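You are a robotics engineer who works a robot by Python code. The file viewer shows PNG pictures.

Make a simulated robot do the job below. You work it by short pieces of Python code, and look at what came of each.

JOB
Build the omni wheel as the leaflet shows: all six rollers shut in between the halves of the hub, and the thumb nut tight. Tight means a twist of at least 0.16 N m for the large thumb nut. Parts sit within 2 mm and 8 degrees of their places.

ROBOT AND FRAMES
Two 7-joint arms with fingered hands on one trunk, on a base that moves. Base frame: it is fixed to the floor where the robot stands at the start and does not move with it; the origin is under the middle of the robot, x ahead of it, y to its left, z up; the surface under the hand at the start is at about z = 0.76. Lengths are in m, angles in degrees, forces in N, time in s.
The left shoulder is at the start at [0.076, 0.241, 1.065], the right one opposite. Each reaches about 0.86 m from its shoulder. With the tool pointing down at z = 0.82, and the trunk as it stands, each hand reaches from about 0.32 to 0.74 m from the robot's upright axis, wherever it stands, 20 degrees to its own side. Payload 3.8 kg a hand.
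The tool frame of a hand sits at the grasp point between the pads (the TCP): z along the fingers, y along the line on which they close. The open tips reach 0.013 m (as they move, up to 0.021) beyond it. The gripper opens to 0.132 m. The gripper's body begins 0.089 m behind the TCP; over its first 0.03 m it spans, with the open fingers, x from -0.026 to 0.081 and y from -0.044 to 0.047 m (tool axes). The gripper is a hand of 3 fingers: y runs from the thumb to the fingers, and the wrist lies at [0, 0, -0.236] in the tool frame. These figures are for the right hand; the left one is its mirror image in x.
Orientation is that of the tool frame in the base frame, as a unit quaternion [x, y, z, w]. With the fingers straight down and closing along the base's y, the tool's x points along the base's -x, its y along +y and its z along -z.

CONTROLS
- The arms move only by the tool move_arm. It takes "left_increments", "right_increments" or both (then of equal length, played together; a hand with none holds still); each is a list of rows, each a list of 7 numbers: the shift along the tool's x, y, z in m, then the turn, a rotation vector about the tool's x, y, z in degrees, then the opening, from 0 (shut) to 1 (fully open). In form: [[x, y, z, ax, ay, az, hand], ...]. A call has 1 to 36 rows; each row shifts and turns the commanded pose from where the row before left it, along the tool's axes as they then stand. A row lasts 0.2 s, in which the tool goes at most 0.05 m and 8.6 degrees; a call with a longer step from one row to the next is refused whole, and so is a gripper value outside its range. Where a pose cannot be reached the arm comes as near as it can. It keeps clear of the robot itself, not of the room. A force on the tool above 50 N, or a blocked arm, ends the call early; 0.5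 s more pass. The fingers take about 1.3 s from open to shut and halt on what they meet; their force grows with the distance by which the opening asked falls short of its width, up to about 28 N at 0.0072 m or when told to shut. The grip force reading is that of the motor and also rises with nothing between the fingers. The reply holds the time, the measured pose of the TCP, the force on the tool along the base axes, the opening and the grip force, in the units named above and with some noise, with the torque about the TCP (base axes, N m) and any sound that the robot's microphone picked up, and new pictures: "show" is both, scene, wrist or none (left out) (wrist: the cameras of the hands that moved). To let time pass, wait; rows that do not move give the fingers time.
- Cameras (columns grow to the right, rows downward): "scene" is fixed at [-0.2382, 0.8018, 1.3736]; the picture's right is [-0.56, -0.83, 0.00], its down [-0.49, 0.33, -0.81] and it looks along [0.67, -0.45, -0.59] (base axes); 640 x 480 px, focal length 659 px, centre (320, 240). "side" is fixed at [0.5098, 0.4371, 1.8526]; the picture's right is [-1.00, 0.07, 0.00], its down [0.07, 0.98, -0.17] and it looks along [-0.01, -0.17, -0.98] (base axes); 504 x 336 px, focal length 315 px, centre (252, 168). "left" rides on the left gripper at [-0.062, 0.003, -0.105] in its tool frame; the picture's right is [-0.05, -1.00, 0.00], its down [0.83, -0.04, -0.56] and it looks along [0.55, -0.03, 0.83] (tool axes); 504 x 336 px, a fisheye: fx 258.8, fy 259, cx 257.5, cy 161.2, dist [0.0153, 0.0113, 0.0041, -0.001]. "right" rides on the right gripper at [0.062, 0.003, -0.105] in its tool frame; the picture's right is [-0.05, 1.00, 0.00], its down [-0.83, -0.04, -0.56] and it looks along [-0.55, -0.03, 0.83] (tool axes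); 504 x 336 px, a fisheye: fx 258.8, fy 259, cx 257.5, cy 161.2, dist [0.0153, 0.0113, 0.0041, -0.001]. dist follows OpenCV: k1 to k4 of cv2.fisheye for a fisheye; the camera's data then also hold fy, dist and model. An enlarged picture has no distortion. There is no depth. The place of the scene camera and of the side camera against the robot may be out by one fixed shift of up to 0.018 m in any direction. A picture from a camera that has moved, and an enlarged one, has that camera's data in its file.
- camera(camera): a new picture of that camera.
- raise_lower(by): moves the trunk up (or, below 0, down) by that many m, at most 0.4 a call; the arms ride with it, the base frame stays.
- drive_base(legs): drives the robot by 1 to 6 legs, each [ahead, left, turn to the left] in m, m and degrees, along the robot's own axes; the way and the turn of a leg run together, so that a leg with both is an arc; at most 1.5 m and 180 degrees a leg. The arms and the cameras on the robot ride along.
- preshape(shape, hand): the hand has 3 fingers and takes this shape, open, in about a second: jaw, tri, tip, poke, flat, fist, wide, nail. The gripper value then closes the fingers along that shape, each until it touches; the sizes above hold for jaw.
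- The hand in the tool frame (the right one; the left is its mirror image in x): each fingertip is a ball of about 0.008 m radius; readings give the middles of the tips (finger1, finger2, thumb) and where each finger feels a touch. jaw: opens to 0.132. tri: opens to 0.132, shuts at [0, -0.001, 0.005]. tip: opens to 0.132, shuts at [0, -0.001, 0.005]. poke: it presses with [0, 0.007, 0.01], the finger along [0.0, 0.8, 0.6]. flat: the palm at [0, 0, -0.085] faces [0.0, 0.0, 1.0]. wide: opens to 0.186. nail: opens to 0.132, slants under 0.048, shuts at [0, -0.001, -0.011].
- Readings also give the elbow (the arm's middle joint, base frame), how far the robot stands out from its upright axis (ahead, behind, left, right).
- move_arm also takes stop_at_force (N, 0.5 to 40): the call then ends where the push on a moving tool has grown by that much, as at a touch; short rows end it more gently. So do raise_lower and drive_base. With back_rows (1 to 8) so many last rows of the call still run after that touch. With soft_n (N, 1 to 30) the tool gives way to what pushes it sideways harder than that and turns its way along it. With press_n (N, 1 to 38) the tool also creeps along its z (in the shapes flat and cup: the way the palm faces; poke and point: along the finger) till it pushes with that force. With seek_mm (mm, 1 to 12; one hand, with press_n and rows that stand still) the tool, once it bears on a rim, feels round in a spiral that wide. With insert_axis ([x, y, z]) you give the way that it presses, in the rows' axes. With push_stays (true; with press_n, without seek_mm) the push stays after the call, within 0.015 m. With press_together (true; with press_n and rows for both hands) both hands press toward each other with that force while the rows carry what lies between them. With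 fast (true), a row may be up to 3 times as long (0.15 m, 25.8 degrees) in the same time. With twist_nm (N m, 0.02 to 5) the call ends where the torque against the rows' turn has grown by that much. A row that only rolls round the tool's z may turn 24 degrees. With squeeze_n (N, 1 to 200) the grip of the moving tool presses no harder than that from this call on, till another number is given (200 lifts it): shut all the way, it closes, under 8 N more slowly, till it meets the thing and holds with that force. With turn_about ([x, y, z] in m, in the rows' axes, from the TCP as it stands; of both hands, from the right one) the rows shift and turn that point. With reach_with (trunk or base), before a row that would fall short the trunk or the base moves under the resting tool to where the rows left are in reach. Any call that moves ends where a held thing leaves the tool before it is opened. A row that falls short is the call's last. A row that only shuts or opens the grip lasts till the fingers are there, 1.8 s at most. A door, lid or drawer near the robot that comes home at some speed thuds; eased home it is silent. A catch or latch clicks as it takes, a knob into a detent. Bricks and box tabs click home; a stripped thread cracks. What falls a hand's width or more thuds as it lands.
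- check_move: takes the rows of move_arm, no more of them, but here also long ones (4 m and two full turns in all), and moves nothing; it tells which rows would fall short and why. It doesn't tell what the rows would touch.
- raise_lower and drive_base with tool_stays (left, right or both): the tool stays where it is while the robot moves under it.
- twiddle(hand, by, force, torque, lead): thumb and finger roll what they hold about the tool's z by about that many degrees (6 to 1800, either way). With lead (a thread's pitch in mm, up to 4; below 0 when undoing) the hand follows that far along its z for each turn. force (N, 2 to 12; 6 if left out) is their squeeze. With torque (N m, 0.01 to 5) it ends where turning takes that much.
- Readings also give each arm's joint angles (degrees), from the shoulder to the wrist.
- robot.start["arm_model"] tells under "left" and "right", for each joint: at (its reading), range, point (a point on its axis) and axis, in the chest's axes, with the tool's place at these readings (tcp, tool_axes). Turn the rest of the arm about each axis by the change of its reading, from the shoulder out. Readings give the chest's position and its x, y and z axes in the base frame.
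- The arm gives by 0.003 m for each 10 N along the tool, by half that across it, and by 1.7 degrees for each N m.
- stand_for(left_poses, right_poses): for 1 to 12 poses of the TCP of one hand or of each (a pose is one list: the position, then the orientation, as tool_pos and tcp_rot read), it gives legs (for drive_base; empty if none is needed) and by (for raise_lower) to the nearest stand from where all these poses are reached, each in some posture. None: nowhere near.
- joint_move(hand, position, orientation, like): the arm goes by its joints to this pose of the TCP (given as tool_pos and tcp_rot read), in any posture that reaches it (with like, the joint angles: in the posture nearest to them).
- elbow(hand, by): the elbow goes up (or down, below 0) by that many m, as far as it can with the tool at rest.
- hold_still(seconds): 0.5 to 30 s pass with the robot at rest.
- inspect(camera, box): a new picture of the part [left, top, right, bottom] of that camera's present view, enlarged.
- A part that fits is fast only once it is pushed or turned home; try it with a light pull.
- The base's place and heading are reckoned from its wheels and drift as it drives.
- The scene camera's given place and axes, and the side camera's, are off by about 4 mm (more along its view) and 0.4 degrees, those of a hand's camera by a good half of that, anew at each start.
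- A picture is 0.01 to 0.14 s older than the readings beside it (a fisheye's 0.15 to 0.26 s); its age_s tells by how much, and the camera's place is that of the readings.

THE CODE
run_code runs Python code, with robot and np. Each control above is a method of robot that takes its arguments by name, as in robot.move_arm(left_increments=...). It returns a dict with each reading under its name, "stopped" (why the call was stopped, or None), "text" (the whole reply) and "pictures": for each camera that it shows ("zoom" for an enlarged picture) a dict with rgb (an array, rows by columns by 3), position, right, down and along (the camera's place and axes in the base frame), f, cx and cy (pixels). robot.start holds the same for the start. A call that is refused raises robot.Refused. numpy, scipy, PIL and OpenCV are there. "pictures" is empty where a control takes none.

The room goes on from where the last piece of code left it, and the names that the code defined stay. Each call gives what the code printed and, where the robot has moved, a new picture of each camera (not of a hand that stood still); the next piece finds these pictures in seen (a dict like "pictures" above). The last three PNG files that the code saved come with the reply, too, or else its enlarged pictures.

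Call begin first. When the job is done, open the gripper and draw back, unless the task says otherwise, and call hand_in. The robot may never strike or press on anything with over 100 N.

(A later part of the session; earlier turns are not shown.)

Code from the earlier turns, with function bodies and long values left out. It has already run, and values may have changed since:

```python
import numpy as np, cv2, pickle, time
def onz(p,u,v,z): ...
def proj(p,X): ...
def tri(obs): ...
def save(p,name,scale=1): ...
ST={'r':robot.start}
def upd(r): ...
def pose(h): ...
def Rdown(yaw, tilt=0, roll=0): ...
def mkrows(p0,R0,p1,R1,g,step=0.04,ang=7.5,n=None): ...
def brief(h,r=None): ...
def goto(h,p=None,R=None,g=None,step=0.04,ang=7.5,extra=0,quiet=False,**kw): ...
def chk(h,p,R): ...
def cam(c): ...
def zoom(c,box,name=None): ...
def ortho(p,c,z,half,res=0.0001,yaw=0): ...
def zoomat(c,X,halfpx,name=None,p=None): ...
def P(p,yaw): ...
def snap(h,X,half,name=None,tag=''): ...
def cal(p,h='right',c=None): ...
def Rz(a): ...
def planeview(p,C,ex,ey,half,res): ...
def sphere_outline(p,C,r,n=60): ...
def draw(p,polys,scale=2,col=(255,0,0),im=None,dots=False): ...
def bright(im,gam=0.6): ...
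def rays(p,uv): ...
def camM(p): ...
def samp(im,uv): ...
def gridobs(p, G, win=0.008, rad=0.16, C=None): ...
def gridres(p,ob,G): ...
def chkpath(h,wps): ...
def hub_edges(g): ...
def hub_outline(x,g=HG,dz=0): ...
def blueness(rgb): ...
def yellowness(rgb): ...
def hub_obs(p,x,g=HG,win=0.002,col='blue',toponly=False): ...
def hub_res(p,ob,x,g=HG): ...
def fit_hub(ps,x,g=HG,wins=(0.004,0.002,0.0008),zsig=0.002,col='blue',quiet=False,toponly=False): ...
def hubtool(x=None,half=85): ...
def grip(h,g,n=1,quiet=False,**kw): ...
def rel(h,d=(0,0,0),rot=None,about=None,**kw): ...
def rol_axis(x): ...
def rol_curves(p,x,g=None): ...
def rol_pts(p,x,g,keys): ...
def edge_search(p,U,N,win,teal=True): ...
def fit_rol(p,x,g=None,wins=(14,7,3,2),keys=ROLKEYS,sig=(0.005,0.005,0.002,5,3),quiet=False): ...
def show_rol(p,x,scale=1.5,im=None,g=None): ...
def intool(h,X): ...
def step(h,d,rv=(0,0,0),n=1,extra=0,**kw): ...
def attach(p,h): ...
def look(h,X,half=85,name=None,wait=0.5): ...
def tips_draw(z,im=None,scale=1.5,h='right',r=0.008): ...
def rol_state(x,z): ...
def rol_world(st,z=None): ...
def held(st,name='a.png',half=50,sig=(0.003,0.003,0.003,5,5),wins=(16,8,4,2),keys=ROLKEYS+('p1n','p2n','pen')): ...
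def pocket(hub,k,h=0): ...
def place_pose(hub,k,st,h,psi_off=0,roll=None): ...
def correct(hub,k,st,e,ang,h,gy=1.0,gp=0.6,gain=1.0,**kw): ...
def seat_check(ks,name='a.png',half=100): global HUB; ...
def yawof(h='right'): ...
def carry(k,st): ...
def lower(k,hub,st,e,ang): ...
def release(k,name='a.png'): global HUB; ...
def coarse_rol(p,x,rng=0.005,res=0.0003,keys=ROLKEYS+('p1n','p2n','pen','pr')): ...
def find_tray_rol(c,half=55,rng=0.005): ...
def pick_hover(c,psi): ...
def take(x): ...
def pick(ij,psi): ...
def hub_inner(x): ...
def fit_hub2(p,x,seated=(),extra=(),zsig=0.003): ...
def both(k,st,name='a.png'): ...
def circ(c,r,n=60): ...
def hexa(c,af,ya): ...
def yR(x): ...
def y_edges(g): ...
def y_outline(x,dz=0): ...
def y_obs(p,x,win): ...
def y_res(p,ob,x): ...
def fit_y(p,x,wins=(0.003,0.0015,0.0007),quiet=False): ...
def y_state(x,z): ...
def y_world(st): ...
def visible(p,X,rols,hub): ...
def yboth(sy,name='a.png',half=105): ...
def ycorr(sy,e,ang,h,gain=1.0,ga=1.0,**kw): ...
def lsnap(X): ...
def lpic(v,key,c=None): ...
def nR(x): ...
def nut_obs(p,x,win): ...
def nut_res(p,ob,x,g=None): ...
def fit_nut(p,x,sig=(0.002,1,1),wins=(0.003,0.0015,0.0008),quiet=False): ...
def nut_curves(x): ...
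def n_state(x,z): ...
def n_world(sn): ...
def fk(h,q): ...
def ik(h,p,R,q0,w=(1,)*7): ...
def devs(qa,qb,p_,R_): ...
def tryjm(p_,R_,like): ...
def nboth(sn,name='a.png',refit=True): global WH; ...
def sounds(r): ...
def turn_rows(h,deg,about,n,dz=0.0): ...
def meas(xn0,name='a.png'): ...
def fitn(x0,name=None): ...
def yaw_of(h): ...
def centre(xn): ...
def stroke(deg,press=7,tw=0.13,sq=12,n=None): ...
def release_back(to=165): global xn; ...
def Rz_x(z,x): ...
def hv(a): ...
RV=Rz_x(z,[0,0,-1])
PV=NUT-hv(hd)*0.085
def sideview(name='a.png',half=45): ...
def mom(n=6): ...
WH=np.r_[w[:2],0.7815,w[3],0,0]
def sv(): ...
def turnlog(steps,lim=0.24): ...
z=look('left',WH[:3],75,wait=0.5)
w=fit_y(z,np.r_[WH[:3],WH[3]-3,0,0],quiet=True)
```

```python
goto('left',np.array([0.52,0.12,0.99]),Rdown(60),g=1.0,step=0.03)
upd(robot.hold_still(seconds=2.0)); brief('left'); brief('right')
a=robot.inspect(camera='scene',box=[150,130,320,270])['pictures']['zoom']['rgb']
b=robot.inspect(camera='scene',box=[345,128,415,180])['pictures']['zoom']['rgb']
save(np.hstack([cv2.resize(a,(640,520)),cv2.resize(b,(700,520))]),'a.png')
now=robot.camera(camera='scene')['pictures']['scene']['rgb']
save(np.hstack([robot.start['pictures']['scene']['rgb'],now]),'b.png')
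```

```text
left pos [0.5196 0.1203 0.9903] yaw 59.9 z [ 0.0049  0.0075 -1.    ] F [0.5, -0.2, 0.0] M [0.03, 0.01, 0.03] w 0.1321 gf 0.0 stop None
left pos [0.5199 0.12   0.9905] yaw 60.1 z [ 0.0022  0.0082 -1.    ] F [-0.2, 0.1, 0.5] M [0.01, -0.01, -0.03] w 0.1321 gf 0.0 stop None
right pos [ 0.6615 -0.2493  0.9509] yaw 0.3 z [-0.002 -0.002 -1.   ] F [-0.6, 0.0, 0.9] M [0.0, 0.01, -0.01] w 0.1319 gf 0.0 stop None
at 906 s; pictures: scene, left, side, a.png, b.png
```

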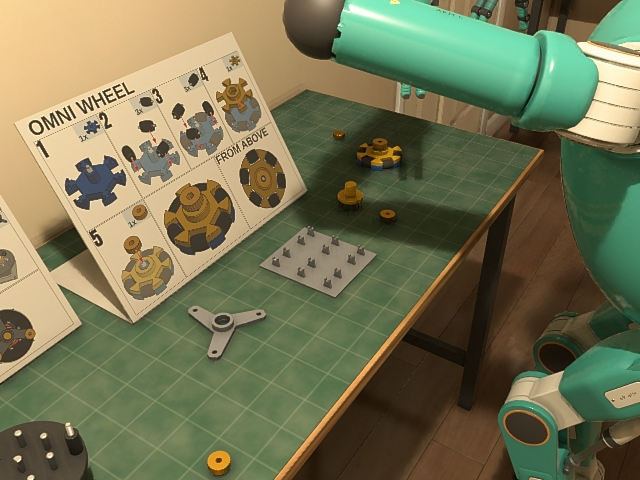

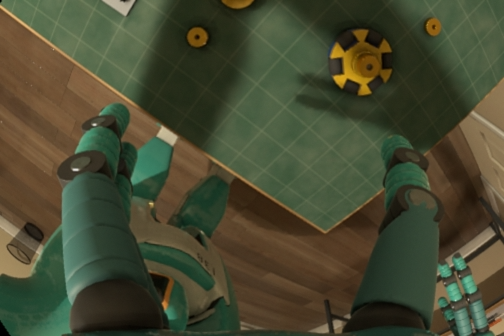

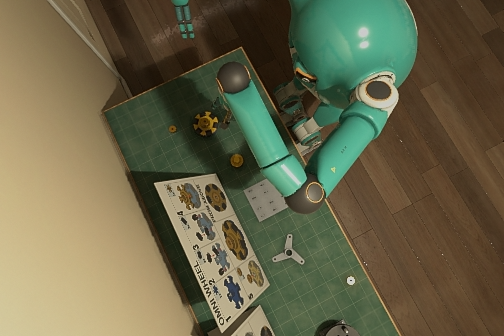

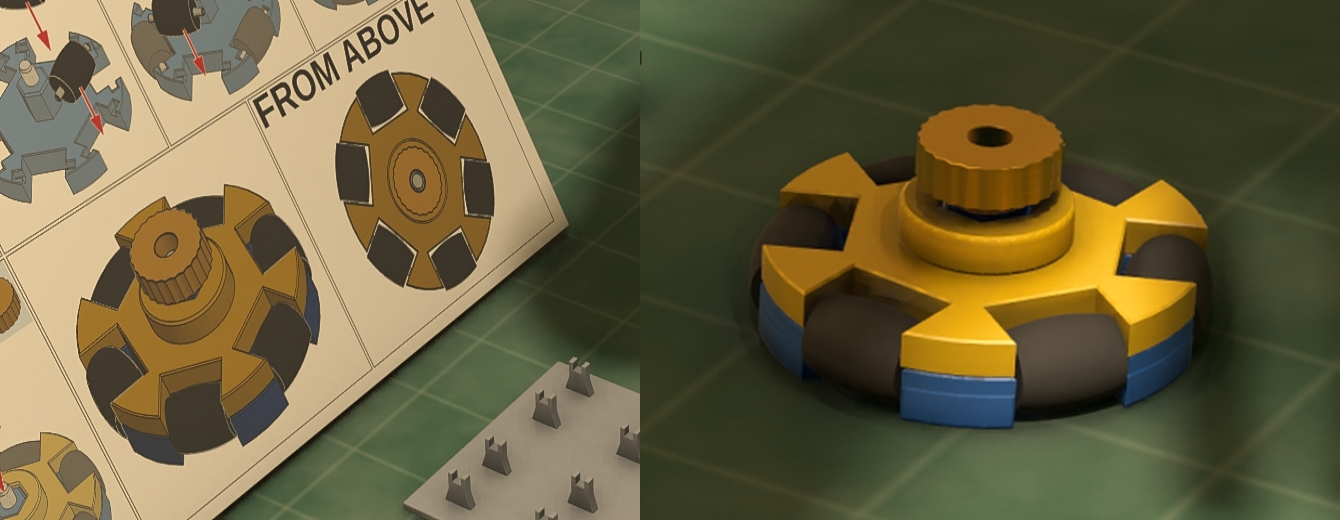

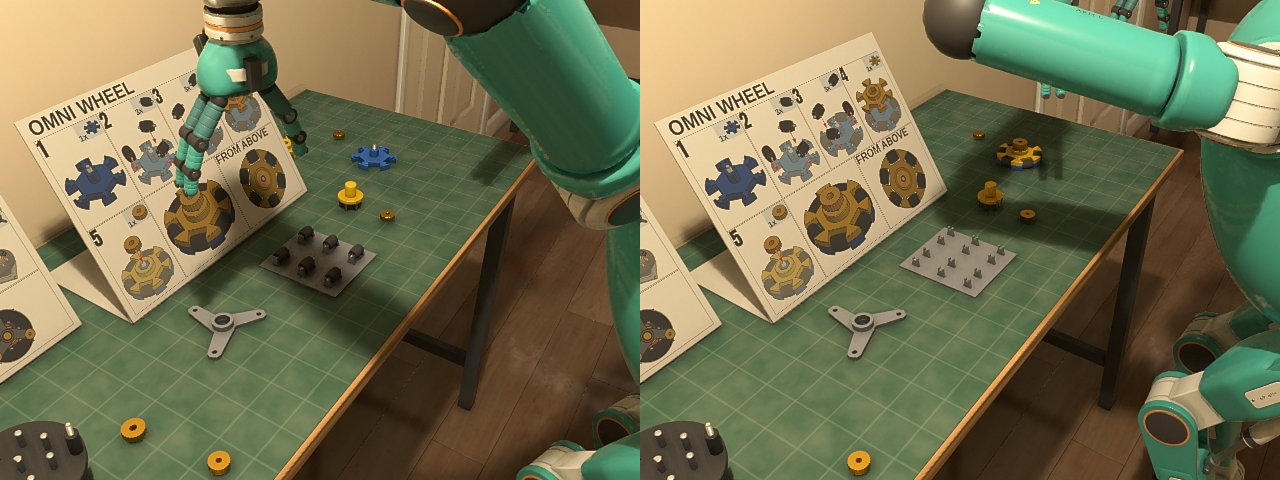

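Request:
hand_in()

```text
Handed in.
```

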